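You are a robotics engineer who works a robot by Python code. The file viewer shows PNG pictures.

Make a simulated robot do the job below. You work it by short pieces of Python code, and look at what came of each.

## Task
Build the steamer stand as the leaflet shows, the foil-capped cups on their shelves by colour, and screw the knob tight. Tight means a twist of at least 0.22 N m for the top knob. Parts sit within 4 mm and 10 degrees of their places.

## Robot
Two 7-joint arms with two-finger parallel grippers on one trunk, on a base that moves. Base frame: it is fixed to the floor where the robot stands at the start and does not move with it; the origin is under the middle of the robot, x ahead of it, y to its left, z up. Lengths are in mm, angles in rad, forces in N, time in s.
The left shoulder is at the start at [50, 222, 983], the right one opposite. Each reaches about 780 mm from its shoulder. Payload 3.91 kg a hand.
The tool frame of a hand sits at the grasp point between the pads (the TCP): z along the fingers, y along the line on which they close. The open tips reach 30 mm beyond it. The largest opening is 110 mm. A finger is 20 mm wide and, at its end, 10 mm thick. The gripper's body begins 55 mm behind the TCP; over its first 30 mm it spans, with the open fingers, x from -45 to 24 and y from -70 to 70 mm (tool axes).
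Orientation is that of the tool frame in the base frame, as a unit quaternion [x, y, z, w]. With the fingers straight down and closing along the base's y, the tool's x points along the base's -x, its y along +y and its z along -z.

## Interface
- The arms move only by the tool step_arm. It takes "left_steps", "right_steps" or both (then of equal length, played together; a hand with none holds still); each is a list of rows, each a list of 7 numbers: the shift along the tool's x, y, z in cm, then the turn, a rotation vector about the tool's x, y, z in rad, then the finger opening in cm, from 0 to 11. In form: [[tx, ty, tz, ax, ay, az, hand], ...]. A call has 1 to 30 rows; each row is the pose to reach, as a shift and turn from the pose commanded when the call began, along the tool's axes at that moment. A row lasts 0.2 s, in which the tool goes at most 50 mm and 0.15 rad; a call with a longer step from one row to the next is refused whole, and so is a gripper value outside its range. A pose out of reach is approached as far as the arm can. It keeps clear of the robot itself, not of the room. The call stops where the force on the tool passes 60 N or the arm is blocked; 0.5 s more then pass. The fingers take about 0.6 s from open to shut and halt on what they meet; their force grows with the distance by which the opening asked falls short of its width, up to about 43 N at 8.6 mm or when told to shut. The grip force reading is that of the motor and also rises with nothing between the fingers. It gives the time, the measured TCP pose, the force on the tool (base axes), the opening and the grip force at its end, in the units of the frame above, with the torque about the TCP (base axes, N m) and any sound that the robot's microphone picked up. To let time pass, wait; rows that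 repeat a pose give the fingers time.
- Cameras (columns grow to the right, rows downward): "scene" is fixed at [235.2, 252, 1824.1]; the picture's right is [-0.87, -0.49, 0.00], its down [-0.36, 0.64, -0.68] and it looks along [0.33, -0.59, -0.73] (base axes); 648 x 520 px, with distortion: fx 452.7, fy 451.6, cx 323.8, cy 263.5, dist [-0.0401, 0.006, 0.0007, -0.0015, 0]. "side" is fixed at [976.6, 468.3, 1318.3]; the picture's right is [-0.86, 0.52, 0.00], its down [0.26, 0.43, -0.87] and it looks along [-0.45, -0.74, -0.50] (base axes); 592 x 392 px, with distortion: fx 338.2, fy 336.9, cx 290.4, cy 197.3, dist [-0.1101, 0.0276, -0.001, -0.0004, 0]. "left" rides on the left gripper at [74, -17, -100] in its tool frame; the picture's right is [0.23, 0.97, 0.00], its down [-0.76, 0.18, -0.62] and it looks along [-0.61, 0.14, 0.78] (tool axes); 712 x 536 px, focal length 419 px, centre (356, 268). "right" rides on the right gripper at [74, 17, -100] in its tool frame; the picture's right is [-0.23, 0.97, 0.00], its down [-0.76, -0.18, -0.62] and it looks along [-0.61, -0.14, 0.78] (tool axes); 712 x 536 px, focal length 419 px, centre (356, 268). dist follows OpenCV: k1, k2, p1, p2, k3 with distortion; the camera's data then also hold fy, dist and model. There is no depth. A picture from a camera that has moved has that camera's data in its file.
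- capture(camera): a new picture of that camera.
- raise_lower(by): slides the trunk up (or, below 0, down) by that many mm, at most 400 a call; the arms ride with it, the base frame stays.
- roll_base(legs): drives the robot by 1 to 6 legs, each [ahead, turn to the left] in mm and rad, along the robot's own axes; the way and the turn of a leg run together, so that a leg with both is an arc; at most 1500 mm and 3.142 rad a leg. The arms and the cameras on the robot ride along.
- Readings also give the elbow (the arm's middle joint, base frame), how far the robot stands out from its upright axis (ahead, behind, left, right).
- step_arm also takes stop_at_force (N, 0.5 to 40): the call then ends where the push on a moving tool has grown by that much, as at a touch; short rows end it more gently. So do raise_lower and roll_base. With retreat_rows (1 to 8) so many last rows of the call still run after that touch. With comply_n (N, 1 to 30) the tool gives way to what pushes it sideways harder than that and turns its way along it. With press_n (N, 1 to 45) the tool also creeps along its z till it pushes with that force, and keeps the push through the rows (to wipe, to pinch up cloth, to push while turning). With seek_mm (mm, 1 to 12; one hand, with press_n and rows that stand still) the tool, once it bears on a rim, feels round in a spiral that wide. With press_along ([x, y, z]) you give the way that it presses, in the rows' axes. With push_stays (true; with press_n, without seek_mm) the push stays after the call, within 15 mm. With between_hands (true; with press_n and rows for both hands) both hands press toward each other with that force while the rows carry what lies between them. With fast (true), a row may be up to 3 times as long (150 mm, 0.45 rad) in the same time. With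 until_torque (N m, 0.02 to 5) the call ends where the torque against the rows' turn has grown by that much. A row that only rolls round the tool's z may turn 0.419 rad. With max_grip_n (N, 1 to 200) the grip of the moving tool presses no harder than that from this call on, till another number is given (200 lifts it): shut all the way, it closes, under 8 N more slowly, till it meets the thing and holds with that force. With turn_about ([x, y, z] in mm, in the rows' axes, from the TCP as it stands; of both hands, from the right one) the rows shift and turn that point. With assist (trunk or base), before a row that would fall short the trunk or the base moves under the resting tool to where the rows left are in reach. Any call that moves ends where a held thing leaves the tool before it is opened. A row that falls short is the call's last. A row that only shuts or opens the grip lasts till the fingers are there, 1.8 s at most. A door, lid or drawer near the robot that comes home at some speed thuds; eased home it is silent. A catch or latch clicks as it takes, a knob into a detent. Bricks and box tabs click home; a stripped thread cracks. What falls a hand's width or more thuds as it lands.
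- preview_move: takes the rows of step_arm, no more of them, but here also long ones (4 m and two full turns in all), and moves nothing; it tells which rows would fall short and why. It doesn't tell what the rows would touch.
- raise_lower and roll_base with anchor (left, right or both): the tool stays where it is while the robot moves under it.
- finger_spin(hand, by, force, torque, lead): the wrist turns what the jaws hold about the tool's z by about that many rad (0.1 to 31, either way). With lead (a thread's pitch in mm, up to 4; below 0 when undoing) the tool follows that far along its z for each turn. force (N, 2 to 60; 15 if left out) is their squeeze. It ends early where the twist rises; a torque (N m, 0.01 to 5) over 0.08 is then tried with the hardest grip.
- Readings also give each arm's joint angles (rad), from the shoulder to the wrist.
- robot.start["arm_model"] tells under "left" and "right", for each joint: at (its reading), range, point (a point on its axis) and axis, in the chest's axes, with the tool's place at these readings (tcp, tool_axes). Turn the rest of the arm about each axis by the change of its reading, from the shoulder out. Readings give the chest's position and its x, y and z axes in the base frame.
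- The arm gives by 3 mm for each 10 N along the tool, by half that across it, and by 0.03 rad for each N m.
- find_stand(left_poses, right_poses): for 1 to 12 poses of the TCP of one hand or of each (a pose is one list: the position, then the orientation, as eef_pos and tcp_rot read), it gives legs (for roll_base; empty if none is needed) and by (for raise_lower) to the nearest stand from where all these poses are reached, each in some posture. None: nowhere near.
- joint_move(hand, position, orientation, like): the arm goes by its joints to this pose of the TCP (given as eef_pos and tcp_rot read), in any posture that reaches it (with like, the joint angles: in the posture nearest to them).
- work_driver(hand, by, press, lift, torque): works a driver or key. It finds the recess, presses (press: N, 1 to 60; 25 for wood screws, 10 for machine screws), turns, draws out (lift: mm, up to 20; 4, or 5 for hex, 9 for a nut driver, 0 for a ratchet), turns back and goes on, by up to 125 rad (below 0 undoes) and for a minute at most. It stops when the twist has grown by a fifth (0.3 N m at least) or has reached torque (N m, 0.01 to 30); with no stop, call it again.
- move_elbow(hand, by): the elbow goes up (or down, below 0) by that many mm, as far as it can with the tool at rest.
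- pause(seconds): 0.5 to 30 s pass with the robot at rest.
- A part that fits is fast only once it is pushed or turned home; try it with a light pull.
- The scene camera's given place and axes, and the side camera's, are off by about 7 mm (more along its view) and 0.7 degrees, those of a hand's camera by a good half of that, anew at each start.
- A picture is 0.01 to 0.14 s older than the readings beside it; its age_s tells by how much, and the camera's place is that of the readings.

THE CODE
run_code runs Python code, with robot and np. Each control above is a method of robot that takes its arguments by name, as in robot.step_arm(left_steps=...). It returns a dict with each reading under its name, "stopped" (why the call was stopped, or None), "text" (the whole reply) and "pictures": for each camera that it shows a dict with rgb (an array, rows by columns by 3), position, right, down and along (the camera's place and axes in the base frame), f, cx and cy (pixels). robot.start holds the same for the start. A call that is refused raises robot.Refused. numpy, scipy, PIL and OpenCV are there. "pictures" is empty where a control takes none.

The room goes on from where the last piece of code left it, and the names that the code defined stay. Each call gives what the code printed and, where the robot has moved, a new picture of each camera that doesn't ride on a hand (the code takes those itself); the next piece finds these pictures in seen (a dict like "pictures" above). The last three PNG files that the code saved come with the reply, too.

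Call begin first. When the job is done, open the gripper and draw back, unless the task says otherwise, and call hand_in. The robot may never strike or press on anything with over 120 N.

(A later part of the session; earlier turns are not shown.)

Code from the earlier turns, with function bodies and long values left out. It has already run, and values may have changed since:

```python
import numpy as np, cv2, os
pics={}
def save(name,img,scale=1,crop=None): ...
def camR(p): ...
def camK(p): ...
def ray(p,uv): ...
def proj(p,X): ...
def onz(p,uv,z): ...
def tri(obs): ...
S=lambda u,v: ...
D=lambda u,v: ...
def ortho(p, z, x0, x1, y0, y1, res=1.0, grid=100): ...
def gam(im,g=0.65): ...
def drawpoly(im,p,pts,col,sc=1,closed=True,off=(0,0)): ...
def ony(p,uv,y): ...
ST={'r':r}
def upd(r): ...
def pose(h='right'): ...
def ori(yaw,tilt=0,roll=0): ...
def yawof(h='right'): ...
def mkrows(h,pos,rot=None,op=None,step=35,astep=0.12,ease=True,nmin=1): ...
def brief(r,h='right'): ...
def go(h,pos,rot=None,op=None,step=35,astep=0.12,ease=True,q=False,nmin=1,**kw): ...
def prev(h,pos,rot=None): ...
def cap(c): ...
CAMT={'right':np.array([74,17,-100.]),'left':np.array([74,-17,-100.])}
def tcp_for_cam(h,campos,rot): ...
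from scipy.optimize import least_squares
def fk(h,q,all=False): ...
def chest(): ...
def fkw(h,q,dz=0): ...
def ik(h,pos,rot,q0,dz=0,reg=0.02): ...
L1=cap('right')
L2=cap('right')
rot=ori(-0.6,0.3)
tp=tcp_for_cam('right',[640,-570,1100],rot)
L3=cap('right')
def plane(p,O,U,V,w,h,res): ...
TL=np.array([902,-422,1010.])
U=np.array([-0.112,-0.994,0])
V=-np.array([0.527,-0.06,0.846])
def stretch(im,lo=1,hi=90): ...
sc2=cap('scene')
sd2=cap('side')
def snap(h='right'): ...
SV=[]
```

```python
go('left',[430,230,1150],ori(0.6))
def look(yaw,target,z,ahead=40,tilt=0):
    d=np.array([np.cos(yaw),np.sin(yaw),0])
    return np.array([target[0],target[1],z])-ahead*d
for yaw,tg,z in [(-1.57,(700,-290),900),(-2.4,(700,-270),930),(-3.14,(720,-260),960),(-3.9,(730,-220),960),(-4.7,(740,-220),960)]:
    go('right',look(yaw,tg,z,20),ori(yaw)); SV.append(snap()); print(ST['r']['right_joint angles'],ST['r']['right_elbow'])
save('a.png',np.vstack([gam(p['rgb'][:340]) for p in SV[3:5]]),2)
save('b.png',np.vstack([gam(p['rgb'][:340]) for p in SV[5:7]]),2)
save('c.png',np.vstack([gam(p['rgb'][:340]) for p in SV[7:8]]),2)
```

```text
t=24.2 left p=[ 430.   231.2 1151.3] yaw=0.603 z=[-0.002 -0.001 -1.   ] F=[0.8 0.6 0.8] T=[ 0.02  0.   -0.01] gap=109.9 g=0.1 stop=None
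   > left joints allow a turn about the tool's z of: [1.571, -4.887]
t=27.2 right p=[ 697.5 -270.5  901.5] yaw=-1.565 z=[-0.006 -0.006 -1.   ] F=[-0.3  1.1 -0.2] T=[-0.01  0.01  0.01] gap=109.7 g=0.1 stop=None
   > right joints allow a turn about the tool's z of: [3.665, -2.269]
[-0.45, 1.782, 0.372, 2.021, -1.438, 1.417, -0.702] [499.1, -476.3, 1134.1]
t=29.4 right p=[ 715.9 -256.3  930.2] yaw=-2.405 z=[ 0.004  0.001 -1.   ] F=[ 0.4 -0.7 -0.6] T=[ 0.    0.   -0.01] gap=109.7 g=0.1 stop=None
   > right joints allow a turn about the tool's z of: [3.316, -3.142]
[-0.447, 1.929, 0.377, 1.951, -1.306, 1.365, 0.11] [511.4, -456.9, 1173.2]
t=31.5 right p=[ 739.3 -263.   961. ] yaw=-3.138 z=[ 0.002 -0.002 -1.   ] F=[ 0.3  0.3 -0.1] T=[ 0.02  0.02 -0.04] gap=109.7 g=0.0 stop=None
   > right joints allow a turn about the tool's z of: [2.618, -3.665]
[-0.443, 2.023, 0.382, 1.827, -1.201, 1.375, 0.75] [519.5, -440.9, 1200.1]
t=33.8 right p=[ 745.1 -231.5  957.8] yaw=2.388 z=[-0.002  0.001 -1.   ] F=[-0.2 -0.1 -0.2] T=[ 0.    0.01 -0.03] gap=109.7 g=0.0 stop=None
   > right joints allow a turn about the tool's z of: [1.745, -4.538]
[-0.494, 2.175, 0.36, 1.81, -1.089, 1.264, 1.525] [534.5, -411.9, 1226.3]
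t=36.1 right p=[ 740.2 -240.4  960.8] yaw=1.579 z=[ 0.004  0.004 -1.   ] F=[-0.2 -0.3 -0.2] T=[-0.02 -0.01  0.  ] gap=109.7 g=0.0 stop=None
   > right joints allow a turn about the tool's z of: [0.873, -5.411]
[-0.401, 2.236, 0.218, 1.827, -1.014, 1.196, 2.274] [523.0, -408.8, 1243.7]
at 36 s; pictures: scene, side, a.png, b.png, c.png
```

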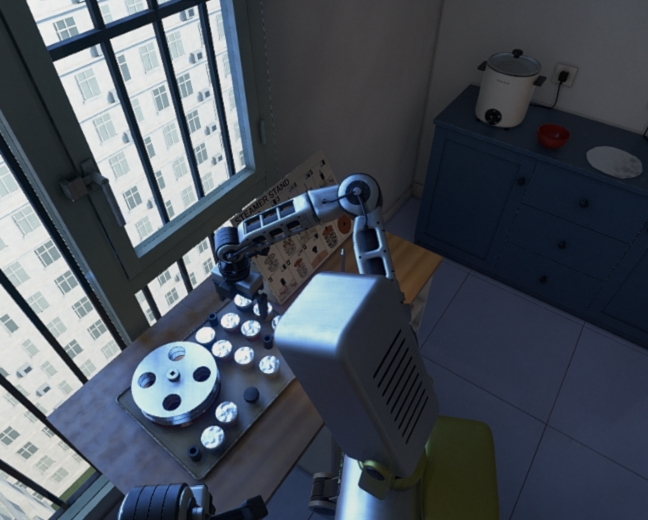

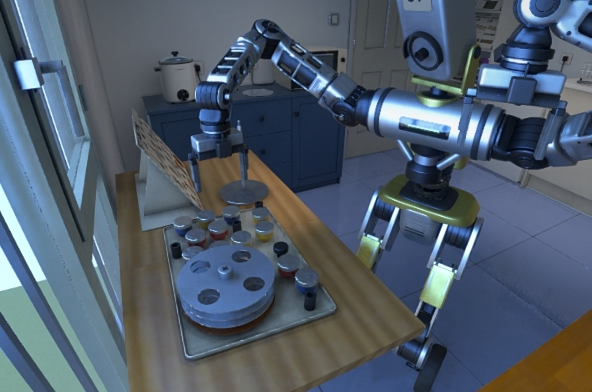

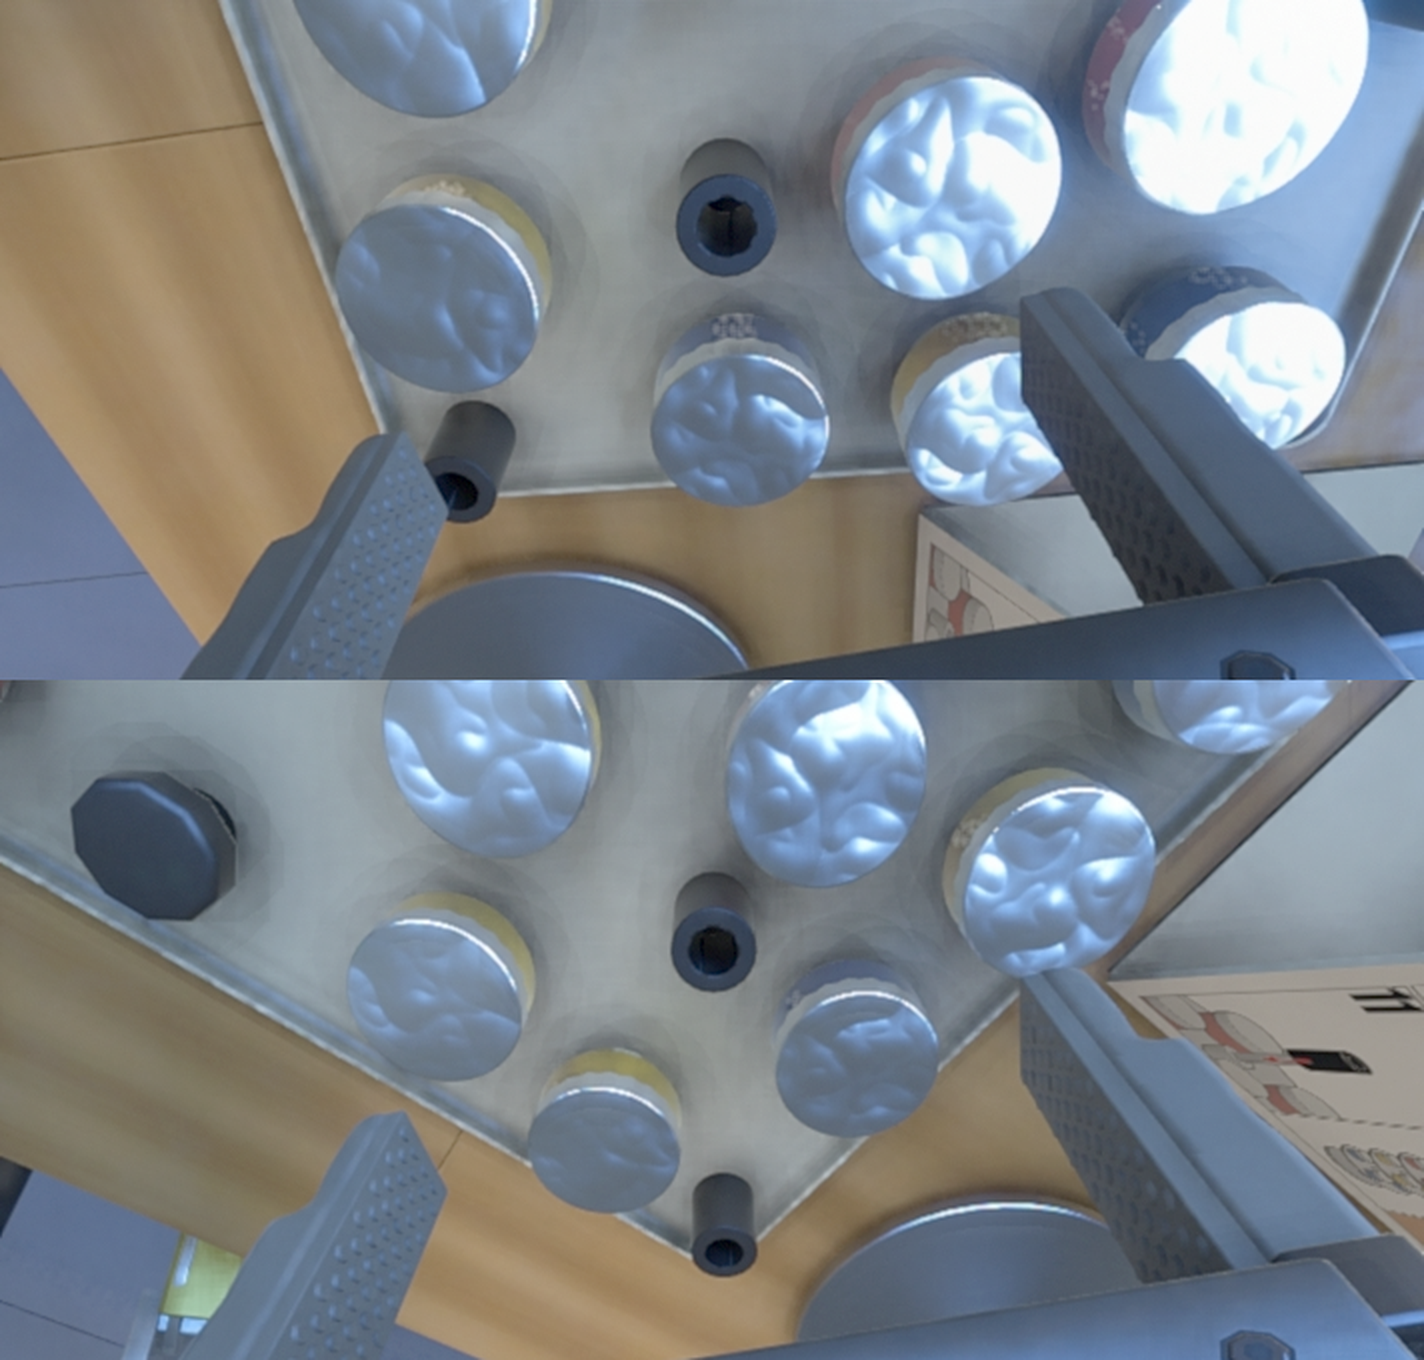

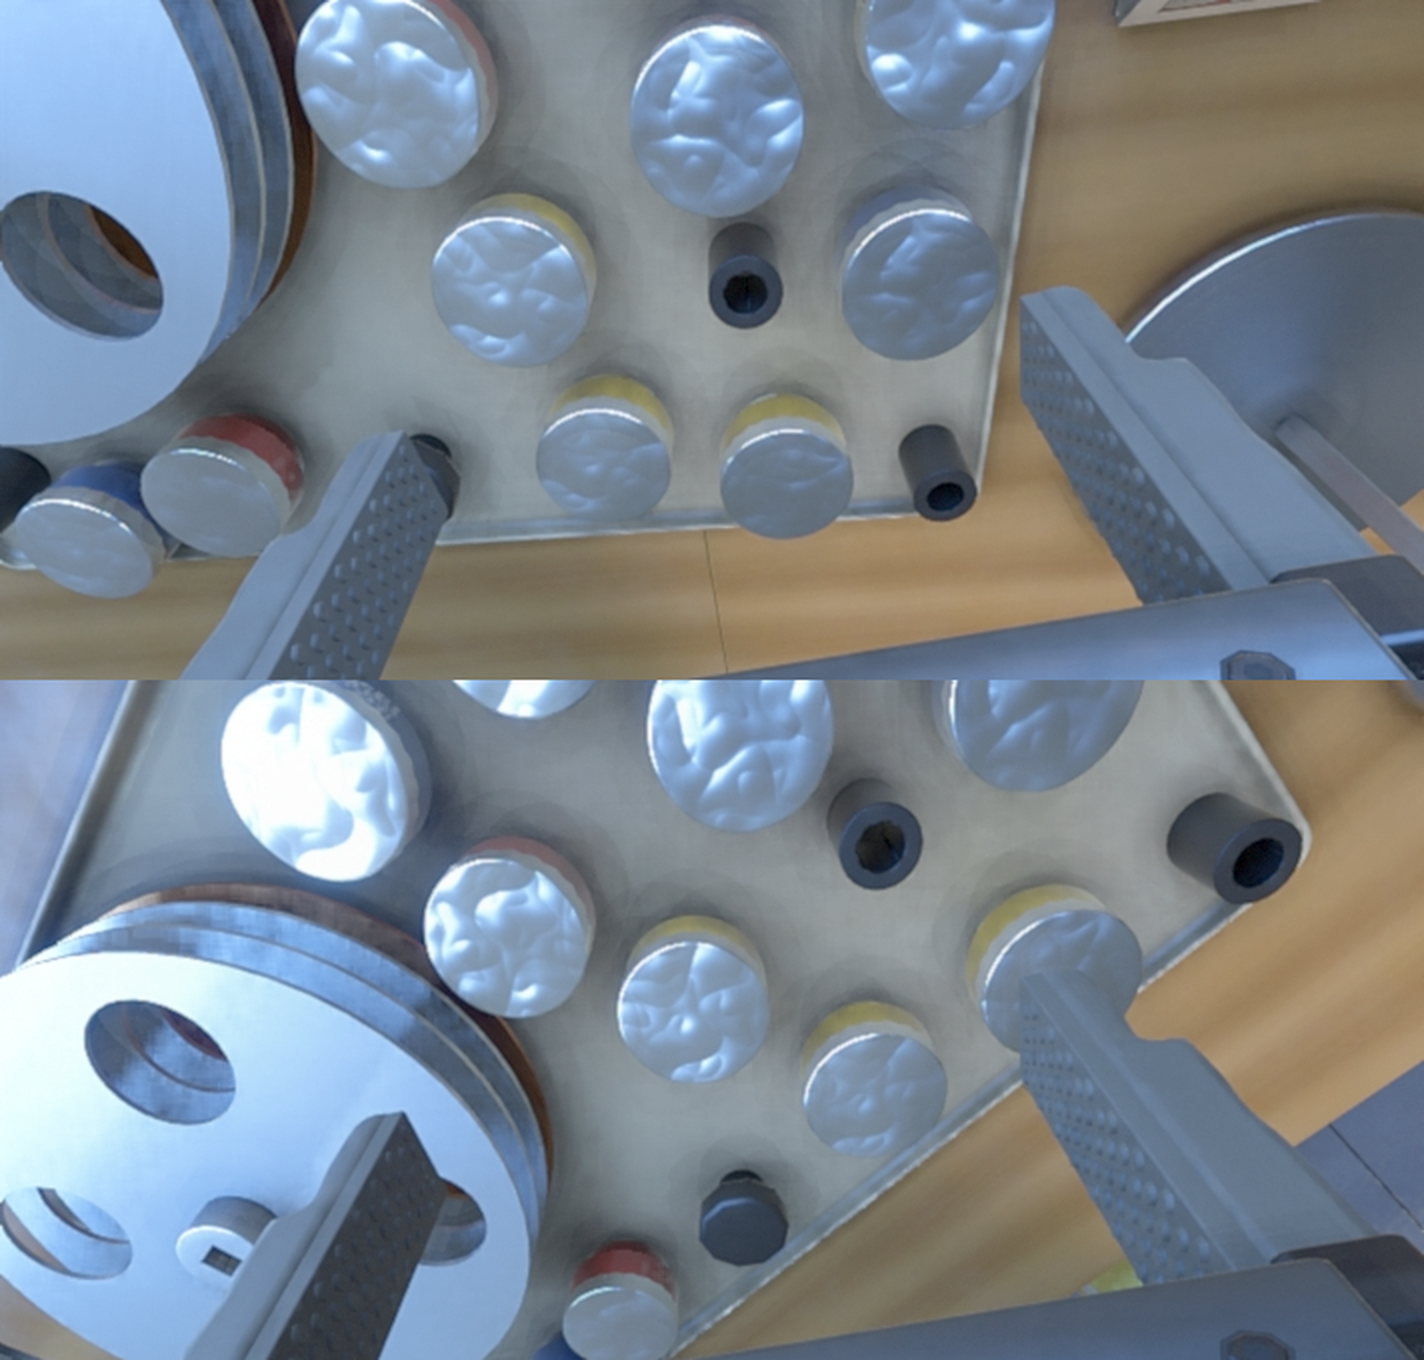

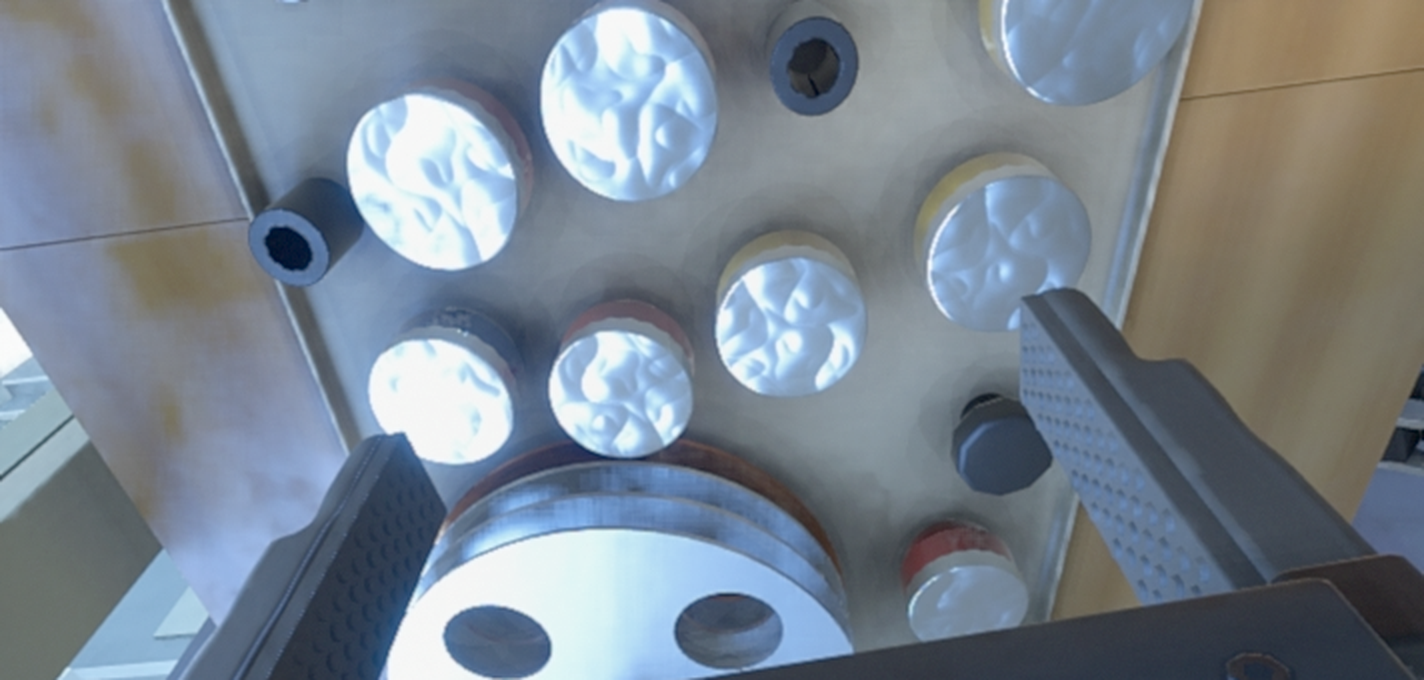

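```python
OBS=[
dict(spA=(491,249),spB=(727,140),spC=(1131,163),Y1=(544,116),B1=(692,271),R1=(852,167),R2=(1002,170),Y4=(835,323)),
dict(spA=(618,597),spB=(792,463),spC=(1214,352),Y2=(637,362),Y1=(628,503),Y3=(812,301),R3=(981,234),B3=(1163,224),R1=(917,453),B1=(796,568),Y4=(948,569)),
dict(spB=(695,202),spC=(941,552),B1=(533,276),R1=(772,349),Y3=(951,127),Y4=(620,459),R2=(868,472),B2=(709,575)),
dict(spB=(726,225),Y1=(438,298),B1=(740,430),R1=(953,187)),
dict(spB=(713,268),spA=(724,573),Y2=(434,320),Y1=(603,470),B1=(856,387),Y4=(1059,203)),
dict(spB=(745,292),spA=(945,496),Y3=(511,291),Y2=(603,464),Y1=(786,484),B1=(919,283),R1=(717,120),R4=(216,501),B4=(88,549)),
dict(spB=(880,168),spA=(1258,179),Y3=(692,332),Y2=(875,417),R3=(507,258),B3=(320,103),R4=(620,646)),
dict(spB=(814,65),spC=(289,247),R2=(432,181),R1=(629,103),Y3=(790,327),R3=(621,394),B3=(441,401),Y2=(1009,256))]
P0=dict(spA=(604,-333),spB=(704,-269),spC=(879,-252),Y1=(625,-275),Y2=(650,-205),Y3=(725,-195),Y4=(773,-343),B1=(698,-330),B2=(837,-341),B3=(855,-190),B4=(660,18),R1=(760,-272),R2=(826,-265),R3=(790,-178),R4=(668,-47))
names=list(P0)
Rn={'right':np.array([[-0.2265,0.974,0],[-0.7618,-0.177,-0.6232],[-0.607,-0.1412,0.782]]).T}
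u,s,vt=np.linalg.svd(Rn['right']);Rn['right']=u@vt
th=np.linspace(0,2*np.pi,48,endpoint=False); CIR=np.stack([np.cos(th),np.sin(th),0*th],1)
def pj(C,Rc,X,f=419.4):
    Xc=(np.atleast_2d(X)-C)@Rc; return Xc[:,:2]/Xc[:,2:]*f+[355.5,267.5]
def unpack(x):
    return x[:3],x[3:6],x[6],x[7],x[8:8+2*len(names)].reshape(-1,2),x[8+2*len(names):].reshape(-1,6)
def resid(x,mode):
    dt,dr,zs,zc,XY,dp=unpack(x); out=[]
    for p,o,d in zip(SV,OBS,dp):
        rot=p['rot'].as_matrix()
        base={'tcp':p['tcp'],'cam':p['position']-rot@CAMT['right'],'avg':(p['tcp']+p['position']-rot@CAMT['right'])/2}[mode]
        rot=cv2.Rodrigues(d[3:])[0]@rot
        C=base+d[:3]+rot@(CAMT['right']+dt); Rc=rot@Rn['right']@cv2.Rodrigues(dr)[0]
        for n,uv in o.items():
            sp=n.startswith('sp'); X=np.r_[XY[names.index(n)],zs if sp else zc]
            e=pj(C,Rc,X+CIR*(13 if sp else 27)); c=(e.max(0)+e.min(0))/2
            out+=list((c-((np.array(uv)+.5)/2-.5))/0.5)
        out+=list(d[:3]/1.0)+list(d[3:]/0.002)
    return np.r_[out,dt/4,dr/0.008]
x0=np.r_[np.zeros(6),793,797,np.array([P0[n] for n in names]).ravel(),np.zeros(6*len(SV))]
for mode in ['tcp','cam','avg']:
    s=least_squares(resid,x0,args=(mode,),x_scale='jac'); dt,dr,zs,zc,XY,dp=unpack(s.x)
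    print(mode,'cost',s.cost,'dt',dt,'dr',dr,zs,zc,'dp rms',np.sqrt((dp**2).mean(0)))
    print(np.sqrt(np.diag(np.linalg.inv(s.jac.T@s.jac)))[:10])
print(dict(zip(names,XY.round(1).tolist())))
print(dp)
```

```text
tcp cost 36.95030004990348 dt [ 0.391  2.018 -0.131] dr [ 0.007 -0.005  0.003] 784.039293009355 792.6863014163188 dp rms [0.441 0.675 0.669 0.001 0.001 0.001]
[0.878 0.865 3.993 0.002 0.004 0.005 4.377 4.359 0.994 0.973]
cam cost 36.13271859102038 dt [0.685 1.927 0.479] dr [ 0.007 -0.004  0.001] 786.8603413459958 795.4954354957474 dp rms [0.499 0.664 0.51  0.001 0.001 0.001]
[0.874 0.861 3.992 0.002 0.004 0.005 4.374 4.357 0.991 0.969]
avg cost 34.73760578896295 dt [0.537 1.971 0.146] dr [ 0.007 -0.005  0.002] 785.4856691323014 794.1266300268873 dp rms [0.344 0.43  0.58  0.001 0.001 0.001]
[0.876 0.862 3.993 0.002 0.004 0.005 4.376 4.358 0.992 0.971]
{'spA': [602.4, -326.8], 'spB': [703.4, -265.3], 'spC': [879.6, -251.2], 'Y1': [627.2, -265.5], 'Y2': [651.3, -199.0], 'Y3': [723.4, -189.9], 'Y4': [766.9, -337.9], 'B1': [695.0, -321.6], 'B2': [833.9, -338.8], 'B3': [850.5, -189.8], 'B4': [659.8, 19.7], 'R1': [757.7, -267.8], 'R2': [821.6, -260.5], 'R3': [786.7, -178.4], 'R4': [669.7, -45.6]}
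[[-0.17  -0.351  0.686 -0.001 -0.     0.001]
 [-0.193 -0.614 -0.521 -0.001  0.    -0.001]
 [ 0.064  0.347  0.526  0.001 -0.001 -0.002]
 [ 0.057  0.082 -0.553 -0.    -0.    -0.001]
 [ 0.722  0.063 -0.351  0.001  0.     0.003]
 [ 0.219  0.866  0.36   0.001 -0.001 -0.   ]
 [-0.518 -0.087  0.669 -0.001 -0.    -0.001]
 [-0.18  -0.305 -0.814 -0.     0.     0.001]]
at 36 s; pictures: none, as the robot has not moved
```

```python
CAL={'right':dict(t=CAMT['right']+dt,R=Rn['right']@cv2.Rodrigues(dr)[0])}
def fix(p):
    h=p['hand']; rot=p['rot'].as_matrix()
    if 'pos0' not in p: p['pos0']=np.array(p['position'])
    base=(p['tcp']+p['pos0']-rot@CAMT[h])/2; p['base']=base
    p['position']=base+rot@CAL[h]['t']; M=rot@CAL[h]['R']
    p['right'],p['down'],p['along']=M.T; p['cx']=355.5;p['cy']=267.5
    return p
def snap(h='right'):
    p=dict(cap(h)); p['tcp'],p['rot']=pose(h); p['hand']=h; p['gap']=ST['r'][h+'_finger_gap']
    return fix(p) if h in CAL else p
def zoom(p,c,w=60,sc=8,g=0.65,polys=(),h=None):
    h=h or w
    x0,y0=int(round(c[0]-w)),int(round(c[1]-h))
    im=cv2.copyMakeBorder(gam(p['rgb'],g),400,400,400,400,cv2.BORDER_CONSTANT)[y0+400:y0+400+2*h,x0+400:x0+400+2*w]
    im=cv2.resize(im,None,fx=sc,fy=sc,interpolation=cv2.INTER_CUBIC)
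    for pts,col in polys: drawpoly(im,p,pts,col,sc,True,np.array([x0,y0])+0.5/sc)
    cv2.putText(im,f'{x0},{y0} x{sc}',(3,12),0,0.45,(255,255,0))
    return im
def unz(x0,y0,sc,u,v): return (x0+(u+.5)/sc-.5,y0+(v+.5)/sc-.5)
def t2w(p,X): return p['base']+p['rot'].apply(X)
def w2t(p,X): return p['rot'].inv().apply(np.array(X)-p['base'])
for p in SV: fix(p)
p=SV[5]
pads=[(t2w(p,[[10,s*54.85,30],[-10,s*54.85,30],[-10,s*54.85,-20],[10,s*54.85,-20]]),(255,0,0)) for s in (-1,1)]
save('a.png',np.hstack([zoom(p,(200,250),45,8,polys=pads),zoom(p,(530,180),45,8,polys=pads)]))
go('right',[760,-150,980],ori(-4.7+0.0)); 
go('right',[800,-80,940],ori(-4.9)); H1=snap()
save('b.png',H1['rgb'][:360],2)
```

```text
t=37.4 right p=[ 760.8 -147.6  980.6] yaw=1.582 z=[-0.008 -0.003 -1.   ] F=[ 0.5 -0.2  0. ] T=[0.01 0.02 0.  ] gap=109.7 g=0.0 stop=None
   > right joints allow a turn about the tool's z of: [0.698, -5.585]
t=38.9 right p=[799.6 -82.4 939.7] yaw=1.384 z=[ 0.006  0.002 -1.   ] F=[ 0.1 -0.2 -0.4] T=[ 0.   -0.03  0.02] gap=109.7 g=0.0 stop=None
   > right joints allow a turn about the tool's z of: [0.349, -5.76]
at 39 s; pictures: scene, side, a.png, b.png
```

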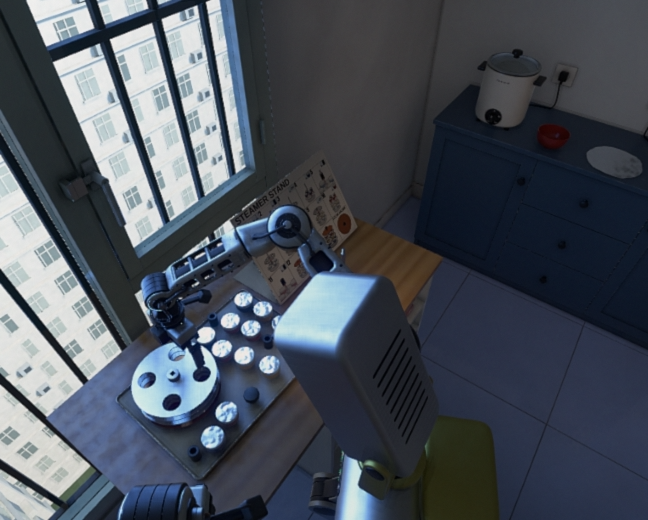

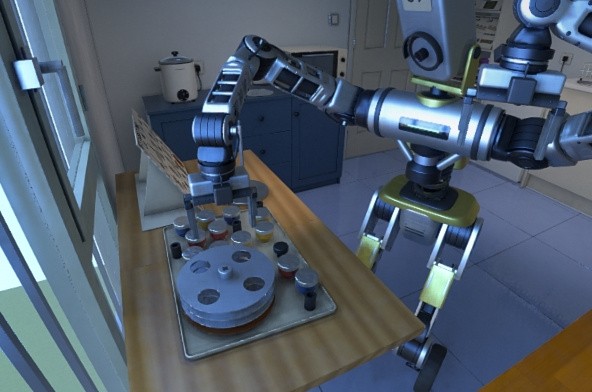

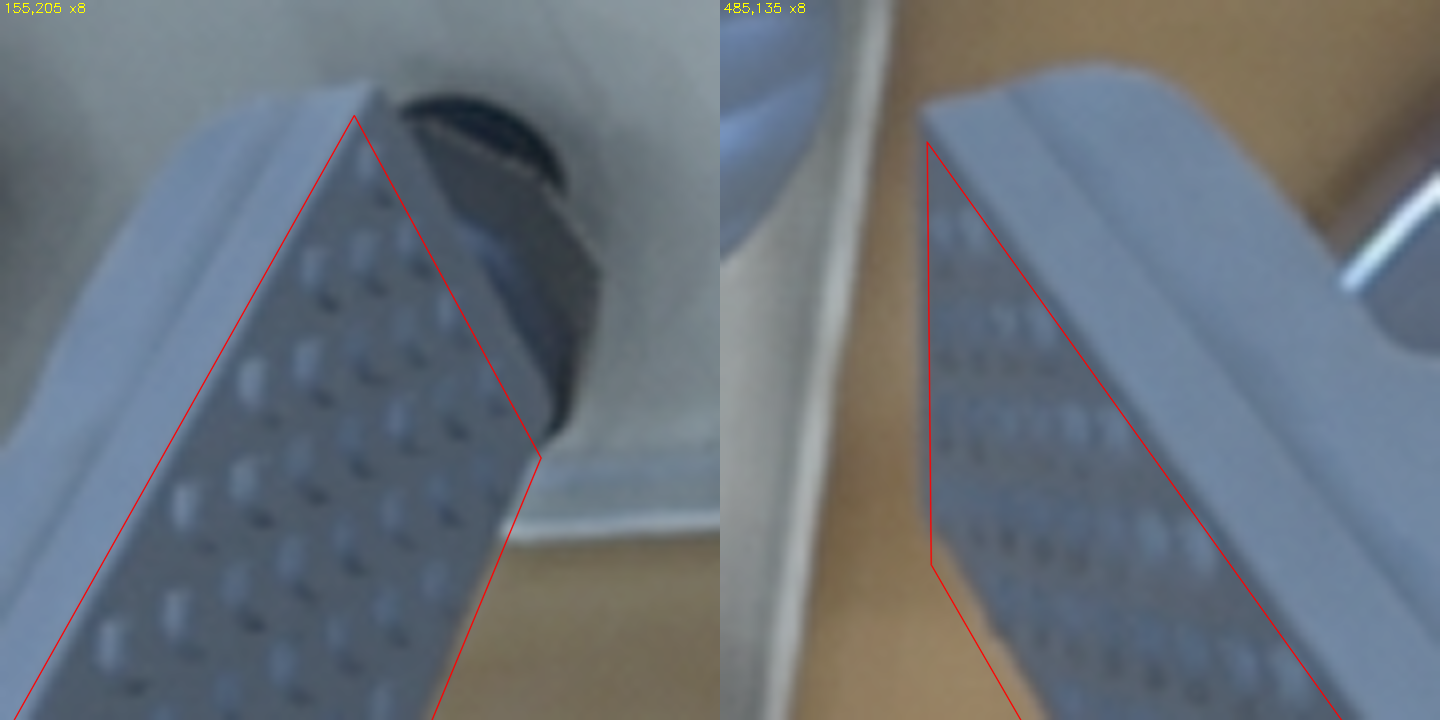

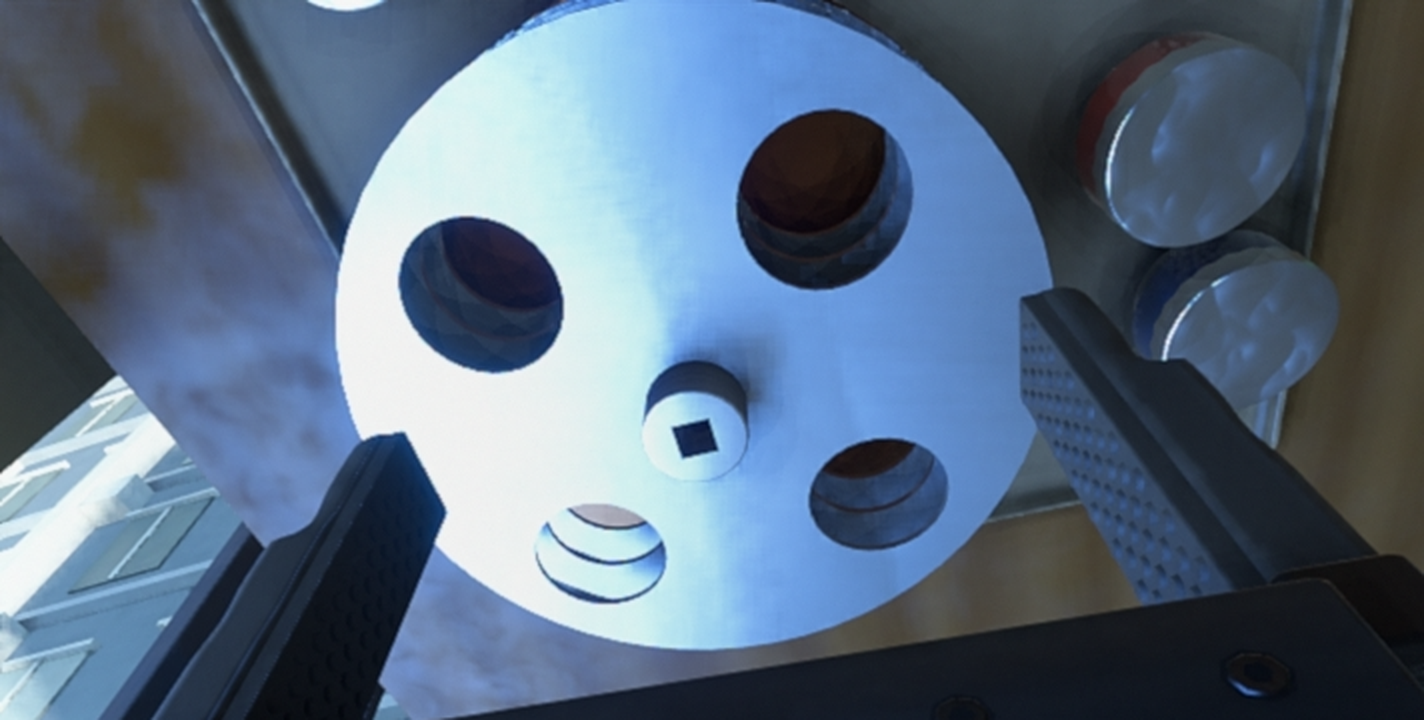

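```python
go('right',[800,-70,950],ori(-3.14)); H2=snap()
go('right',[790,-40,940],ori(-1.4)); H3=snap()
print(ST['r']['right_joint angles'],ST['r']['right_elbow'])
save('a.png',np.hstack([zoom(H1,(210,240),35,10,0.8),zoom(SV[7],(520,175),35,10)]))
save('b.png',np.vstack([H2['rgb'][:360],H3['rgb'][:360]]),2)
```

```text
t=42.7 right p=[799.1 -70.3 950.7] yaw=-3.136 z=[-0.004 -0.    -1.   ] F=[-0.1  0.8 -0.3] T=[ 0.01  0.02 -0.02] gap=109.7 g=0.0 stop=None
   > right joints allow a turn about the tool's z of: [1.92, -4.014]
t=46.5 right p=[791.3 -39.8 937.5] yaw=-1.399 z=[-0.001 -0.002 -1.   ] F=[ 0.2 -0.2  0.2] T=[ 0.03 -0.02 -0.02] gap=109.7 g=0.0 stop=None
   > right joints allow a turn about the tool's z of: [3.665, -2.269]
[-1.18, 2.548, 1.103, 1.412, -1.21, 1.396, -0.679] [632.3, -279.7, 1170.8]
at 47 s; pictures: scene, side, a.png, b.png
```

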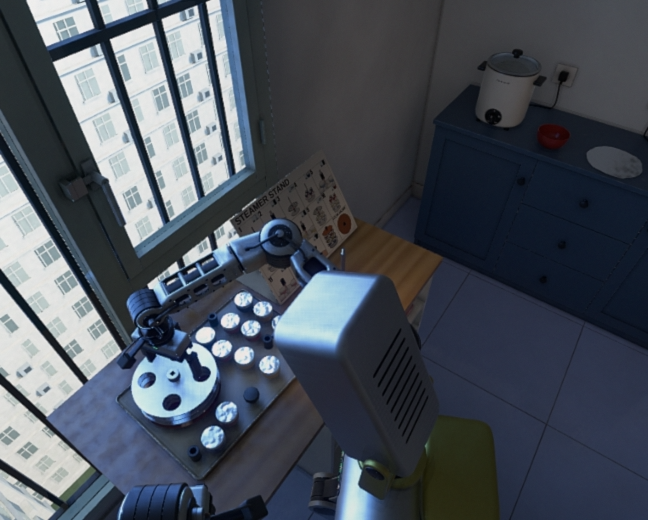

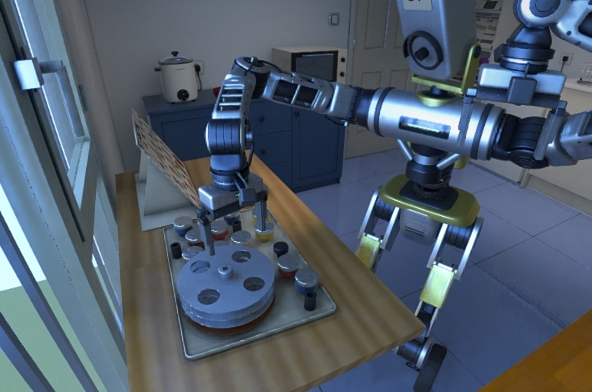

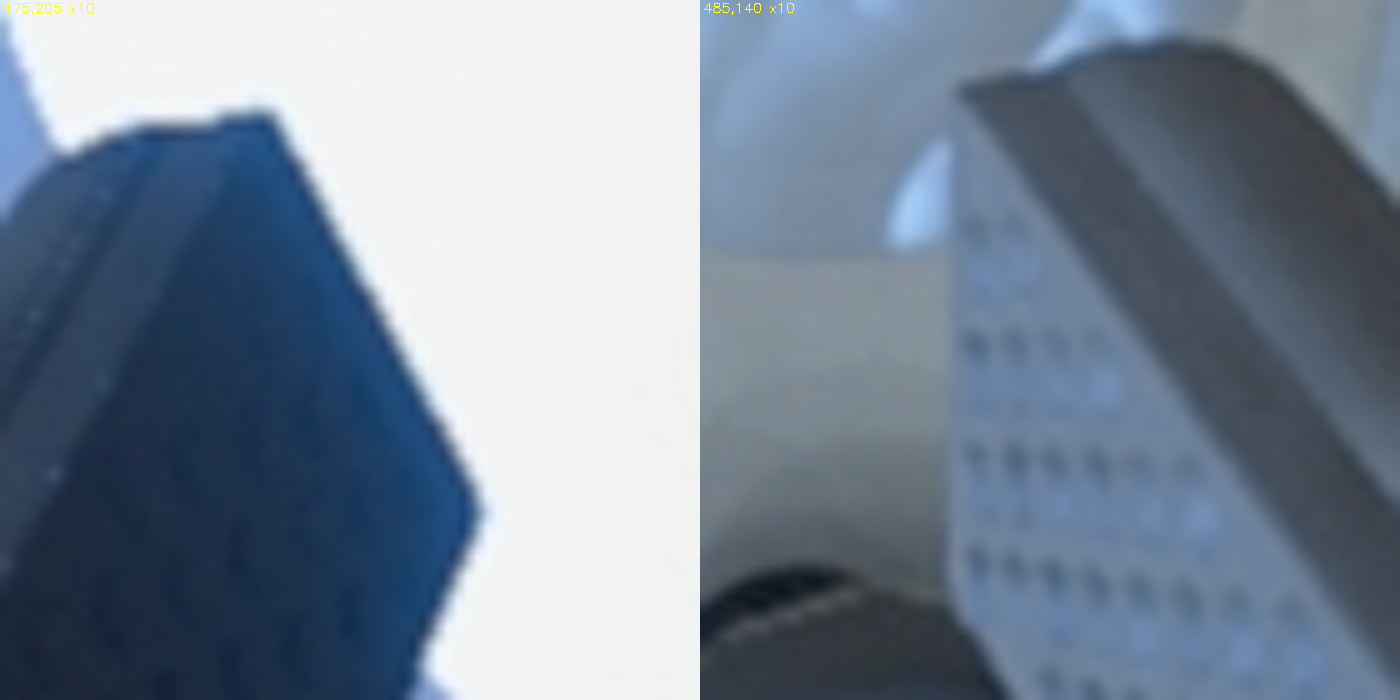

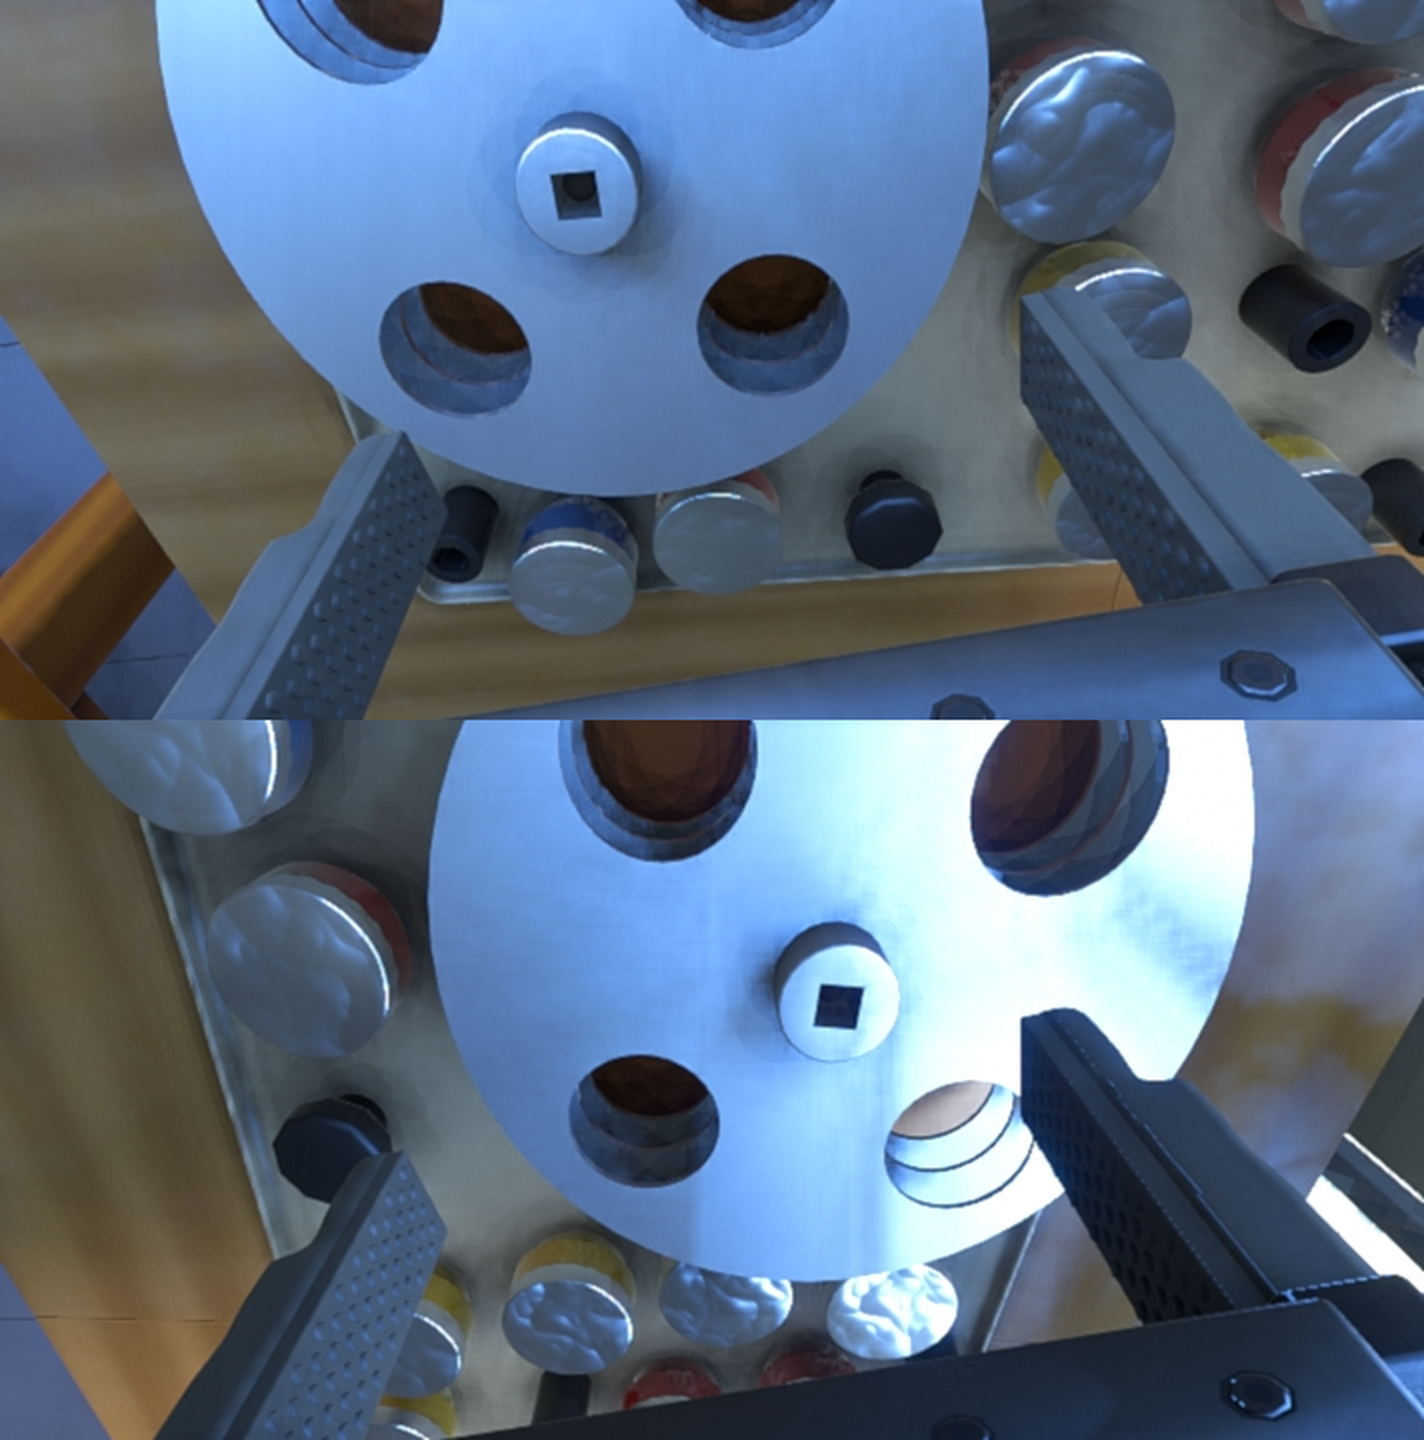

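```python
FC=np.array([[201.75,215.15],[223.35,255.75],[510.25,148.35],[509.85,199.55]])
def resid2(x):
    dt,dr=x[:3],x[3:6]; hw,zt,gp=x[-3:]
    out=[]
    _,_,zs,zc,XY,dp=unpack(x[:-3])
    for p,o,d in zip(SV,OBS,dp):
        rot=cv2.Rodrigues(d[3:])[0]@p['rot'].as_matrix()
        C=p['base']+d[:3]+rot@(CAMT['right']+dt); Rc=rot@Rn['right']@cv2.Rodrigues(dr)[0]
        for n,uv in o.items():
            sp=n.startswith('sp'); X=np.r_[XY[names.index(n)],zs if sp else zc]
            e=pj(C,Rc,X+CIR*(13 if sp else 27)); c=(e.max(0)+e.min(0))/2
            out+=list((c-((np.array(uv)+.5)/2-.5))/0.5)
        out+=list(d[:3]/0.8)+list(d[3:]/0.002)
    F=np.array([[hw,-gp,zt],[-hw,-gp,zt],[hw,gp,zt],[-hw,gp,zt]])
    e=(pj(CAMT['right']+dt,Rn['right']@cv2.Rodrigues(dr)[0],F)-FC).ravel()
    return np.r_[out,dt/4,dr/0.008,e/0.5,(hw-10)/0.3,(zt-30)/0.5,(gp-54.9)/0.2]
s=least_squares(resid2,np.r_[x0,10,30,54.9],x_scale='jac'); dt,dr,zs,zc,XY,dp=unpack(s.x[:-3])
print(s.cost,dt,dr,zs,zc,s.x[-3:],s.fun[-11:]); print(np.sqrt(np.diag(np.linalg.inv(s.jac.T@s.jac)))[:10])
POS=dict(zip(names,XY.round(1))); print(POS)
CAL={'right':dict(t=CAMT['right']+dt,R=Rn['right']@cv2.Rodrigues(dr)[0])}
for p in SV+[H1,H2,H3]: fix(p)
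h2=lambda u,v:((u+.5)/2-.5,(v+.5)/2-.5)
print('hub',tri([(H1,h2(695.5,438)),(H2,h2(576.5,195.5)),(H3,h2(838.5,286.5))]))
from scipy.ndimage import map_coordinates,gaussian_filter
def edgepts(p,X,N,w=3.0,sign=0,sig=0.7,thr=3):
    # X: 3D points on the curve, N: 3D outward normals; returns subpixel edge pixels and strength
    img=p['rgb'].astype(float)
    img=np.stack([gaussian_filter(img[...,k],sig) for k in range(3)],-1)
    a=proj(p,X); b=proj(p,X+N*0.5); T=proj(p,X+np.cross([0,0,1],N)*0.5)-a
    n=np.stack([T[:,1],-T[:,0]],1); n/=np.linalg.norm(n,axis=1)[:,None]; n*=np.sign(((b-a)*n).sum(1))[:,None]
    ts=np.arange(-w,w+.01,0.25); out=[];st=[]
    for ai,ni in zip(a,n):
        q=ai+ts[:,None]*ni
        if q.min()<1 or q[:,0].max()>img.shape[1]-2 or q[:,1].max()>img.shape[0]-2: out.append([np.nan]*2);st.append(0);continue
        pr=np.stack([map_coordinates(img[...,k],[q[:,1],q[:,0]],order=1) for k in range(3)],1)
        g=np.gradient(pr,0.25,axis=0); g=np.linalg.norm(g,axis=1)/1.73 if sign==0 else sign*g.mean(1)
        g=gaussian_filter(g,1.5); k=np.argmax(g)
        if k in(0,len(ts)-1) or g[k]<thr: out.append([np.nan]*2);st.append(0);continue
        d=0.5*(g[k-1]-g[k+1])/(g[k-1]-2*g[k]+g[k+1]); out.append(ai+(ts[k]+d*0.25)*ni); st.append(g[k])
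    return np.array(out),np.array(st)
def onzs(p,uv,z):
    uv=np.atleast_2d(uv); x=cv2.undistortPoints(uv.reshape(-1,1,2).astype(float),camK(p),np.array(p.get('dist',np.zeros(5)),float))[:,0]
    v=np.c_[x,np.ones(len(x))]@camR(p).T; o=np.array(p['position']); return o+v*((z-o[2])/v[:,2])[:,None]
def fitcirc(p,c,r,z,w=5,sign=0,fixr=False,it=3,n=72):
    th=np.linspace(0,2*np.pi,n,endpoint=False); N=np.stack([np.cos(th),np.sin(th),0*th],1)
    c=np.array(c[:2],float)
    for i in range(it):
        e,st=edgepts(p,np.r_[c,z]+N*r,N,w if i==0 else max(2,w/2),sign); ok=st>0
        if ok.sum()<8: return None
        Q=onzs(p,e[ok],z)[:,:2]
        s=least_squares(lambda x:np.linalg.norm(Q-x[:2],axis=1)-(r if fixr else x[2]),np.r_[c,r],loss='cauchy',f_scale=0.3)
        c=s.x[:2]; r=r if fixr else s.x[2]
    return c,r,int((abs(s.fun)<0.5).sum())
```

```text
39.38063772745071 [ 0.159  1.323 -2.553] [ 0.007 -0.003  0.002] 788.7545197543545 797.3926789010602 [ 9.663 30.043 54.995] [-0.473 -0.691  0.516  0.698 -0.991  0.536  0.752 -0.309 -1.124  0.087  0.475]
[0.417 0.37  0.678 0.002 0.002 0.001 1.265 1.204 0.646 0.58 ]
{'spA': array([ 602.7, -326.7]), 'spB': array([ 703.4, -265.3]), 'spC': array([ 879.2, -251. ]), 'Y1': array([ 627.4, -265.5]), 'Y2': array([ 651.4, -199.1]), 'Y3': array([ 723.3, -190. ]), 'Y4': array([ 766.7, -337.7]), 'B1': array([ 695.1, -321.5]), 'B2': array([ 833.6, -338.4]), 'B3': array([ 850. , -189.8]), 'B4': array([659.7,  18.7]), 'R1': array([ 757.5, -267.7]), 'R2': array([ 821.3, -260.3]), 'R3': array([ 786.5, -178.5]), 'R4': array([669.6, -46.3])}
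hub (array([821.528, -43.302, 846.521]), [0.5, 0.4, 0.2])
at 47 s; pictures: none, as the robot has not moved
```

```python
def circ(c,r,z): return np.r_[c[:2],z]+CIR*r
for z in [824,827,830]:
    print(z,[fitcirc(p,(821.5,-43.3),108,z,w=10) for p in (H1,H2,H3)])
print('hub',[fitcirc(p,(821.5,-43.3),15,846.5,w=4) for p in (H1,H2,H3)])
for uv in [(481,294),(825,199),(878,493),(600,553)]:
    c=onz(H1,h2(*uv),826.5); f=fitcirc(H1,c,22,826.5,w=6); d=f[0]-[821.5,-43.3]; print(f,np.linalg.norm(d),np.arctan2(d[1],d[0])%(np.pi/2))
for p,cs in [(H1,[(672,428),(708,418),(719,449),(682,459)]),(H2,[(550,175),(595,171),(602,216),(557,220)]),(H3,[(819,264),(863,267),(858,309),(814,305)])]:
    Q=onzs(p,[h2(*c) for c in cs],846.5); e=np.roll(Q,-1,0)-Q; print(np.linalg.norm(e,axis=1),np.arctan2(e[:,1],e[:,0])%(np.pi/2))
for n in ['Y1','B1','R1','Y3']:
    print(n,[fitcirc(SV[i],POS[n],27,797.4) for i in (3,4,5)])
for n in ['spB']:
    print(n,[fitcirc(SV[i],POS[n],13,788.8,w=3) for i in (2,3,4,7)]); print(n,[fitcirc(SV[i],POS[n],7.5,788.8,w=3) for i in (2,3,4,7)])
p=SV[3]
c=POS['spB']; c2=POS['B1']
save('a.png',np.hstack([zoom(p,proj(p,np.r_[c,780])[0],45,8,polys=[(circ(c,13,788.8),(255,0,0)),(circ(c,13,753),(0,255,0))]),zoom(SV[7],(407,45),45,8)]))
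p=H2;c=POS['B4'];c2=POS['R4']
save('b.png',zoom(p,(350,270),140,5,h=60,polys=[(circ(c,27,797.4),(255,0,0)),(circ(c,20,753),(0,255,0)),(circ(c2,27,797.4),(255,0,0)),(circ(c2,20,753),(0,255,0))]))
```

```text
824 [(array([822.817, -40.579]), np.float64(102.93771861493771), 54), (array([821.112, -42.344]), np.float64(103.0961264986043), 38), (array([822.022, -45.072]), np.float64(102.98454190596064), 42)]
827 [(array([822.049, -42.102]), np.float64(101.52295770774201), 54), (array([821.803, -42.945]), np.float64(101.75746905100584), 38), (array([821.669, -43.957]), np.float64(101.56249760874361), 42)]
830 [(array([821.263, -43.632]), np.float64(100.12269135817371), 53), (array([822.673, -43.531]), np.float64(100.5629444635363), 20), (array([821.569, -34.723]), np.float64(112.79498437938484), 7)]
hub [(array([821.572, -43.401]), np.float64(14.101726519072075), 71), (array([822.288, -43.73 ]), np.float64(14.363642291479204), 72), (array([821.896, -43.069]), np.float64(14.1901659193388), 69)]
(array([861.106, -94.736]), np.float64(21.765131996513404), 72) 64.91764862150913 0.6561853684093595
(array([768.968, -80.78 ]), np.float64(21.84856389820419), 72) 64.53234268814671 0.6197091595209514
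(array([782.965,  11.139]), np.float64(21.765877520393154), 72) 66.69764569308873 0.6159747624172542
(array([874.972,  -2.771]), np.float64(21.83445126923626), 60) 67.09609300671806 0.6485699053573708
[10.241 10.243 10.786 10.274] [1.464 1.45  1.465 1.397]
[10.688 10.362 11.038 10.4  ] [1.429 1.423 1.432 1.389]
[10.462 10.405 10.843 10.113] [1.443 1.505 1.417 1.47 ]
Y1 [(array([ 626.401, -265.881]), np.float64(25.652399954671715), 45), (array([ 625.921, -265.522]), np.float64(24.9657421336391), 51), (array([ 626.103, -266.589]), np.float64(25.0141191090176), 52)]
B1 [(array([ 694.616, -321.607]), np.float64(25.512542823718253), 59), (array([ 694.165, -321.618]), np.float64(25.398903997567817), 54), (array([ 694.793, -322.612]), np.float64(25.658660818767594), 48)]
R1 [(array([ 757.421, -267.833]), np.float64(25.16572825132985), 72), (array([ 757.176, -267.912]), np.float64(25.344619678921077), 46), (array([ 757.431, -268.322]), np.float64(25.521944418451664), 61)]
Y3 [None, (array([ 723.143, -189.843]), np.float64(25.365449302925228), 36), (array([ 723.156, -190.667]), np.float64(25.5292093678759), 52)]
spB [(array([ 703.23 , -266.624]), np.float64(12.50367944944346), 59), (array([ 702.887, -265.663]), np.float64(12.89877135975102), 69), (array([ 702.575, -265.476]), np.float64(12.835243477319215), 68), (array([ 703.765, -264.631]), np.float64(12.825149911226932), 72)]
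spB [(array([ 703.189, -266.094]), np.float64(7.537903238875488), 72), (array([ 703.081, -265.739]), np.float64(7.573014988418815), 70), (array([ 702.57 , -265.527]), np.float64(7.41815319853137), 72), (array([ 704.043, -264.458]), np.float64(7.620982502264146), 68)]
at 47 s; pictures: a.png, b.png
```

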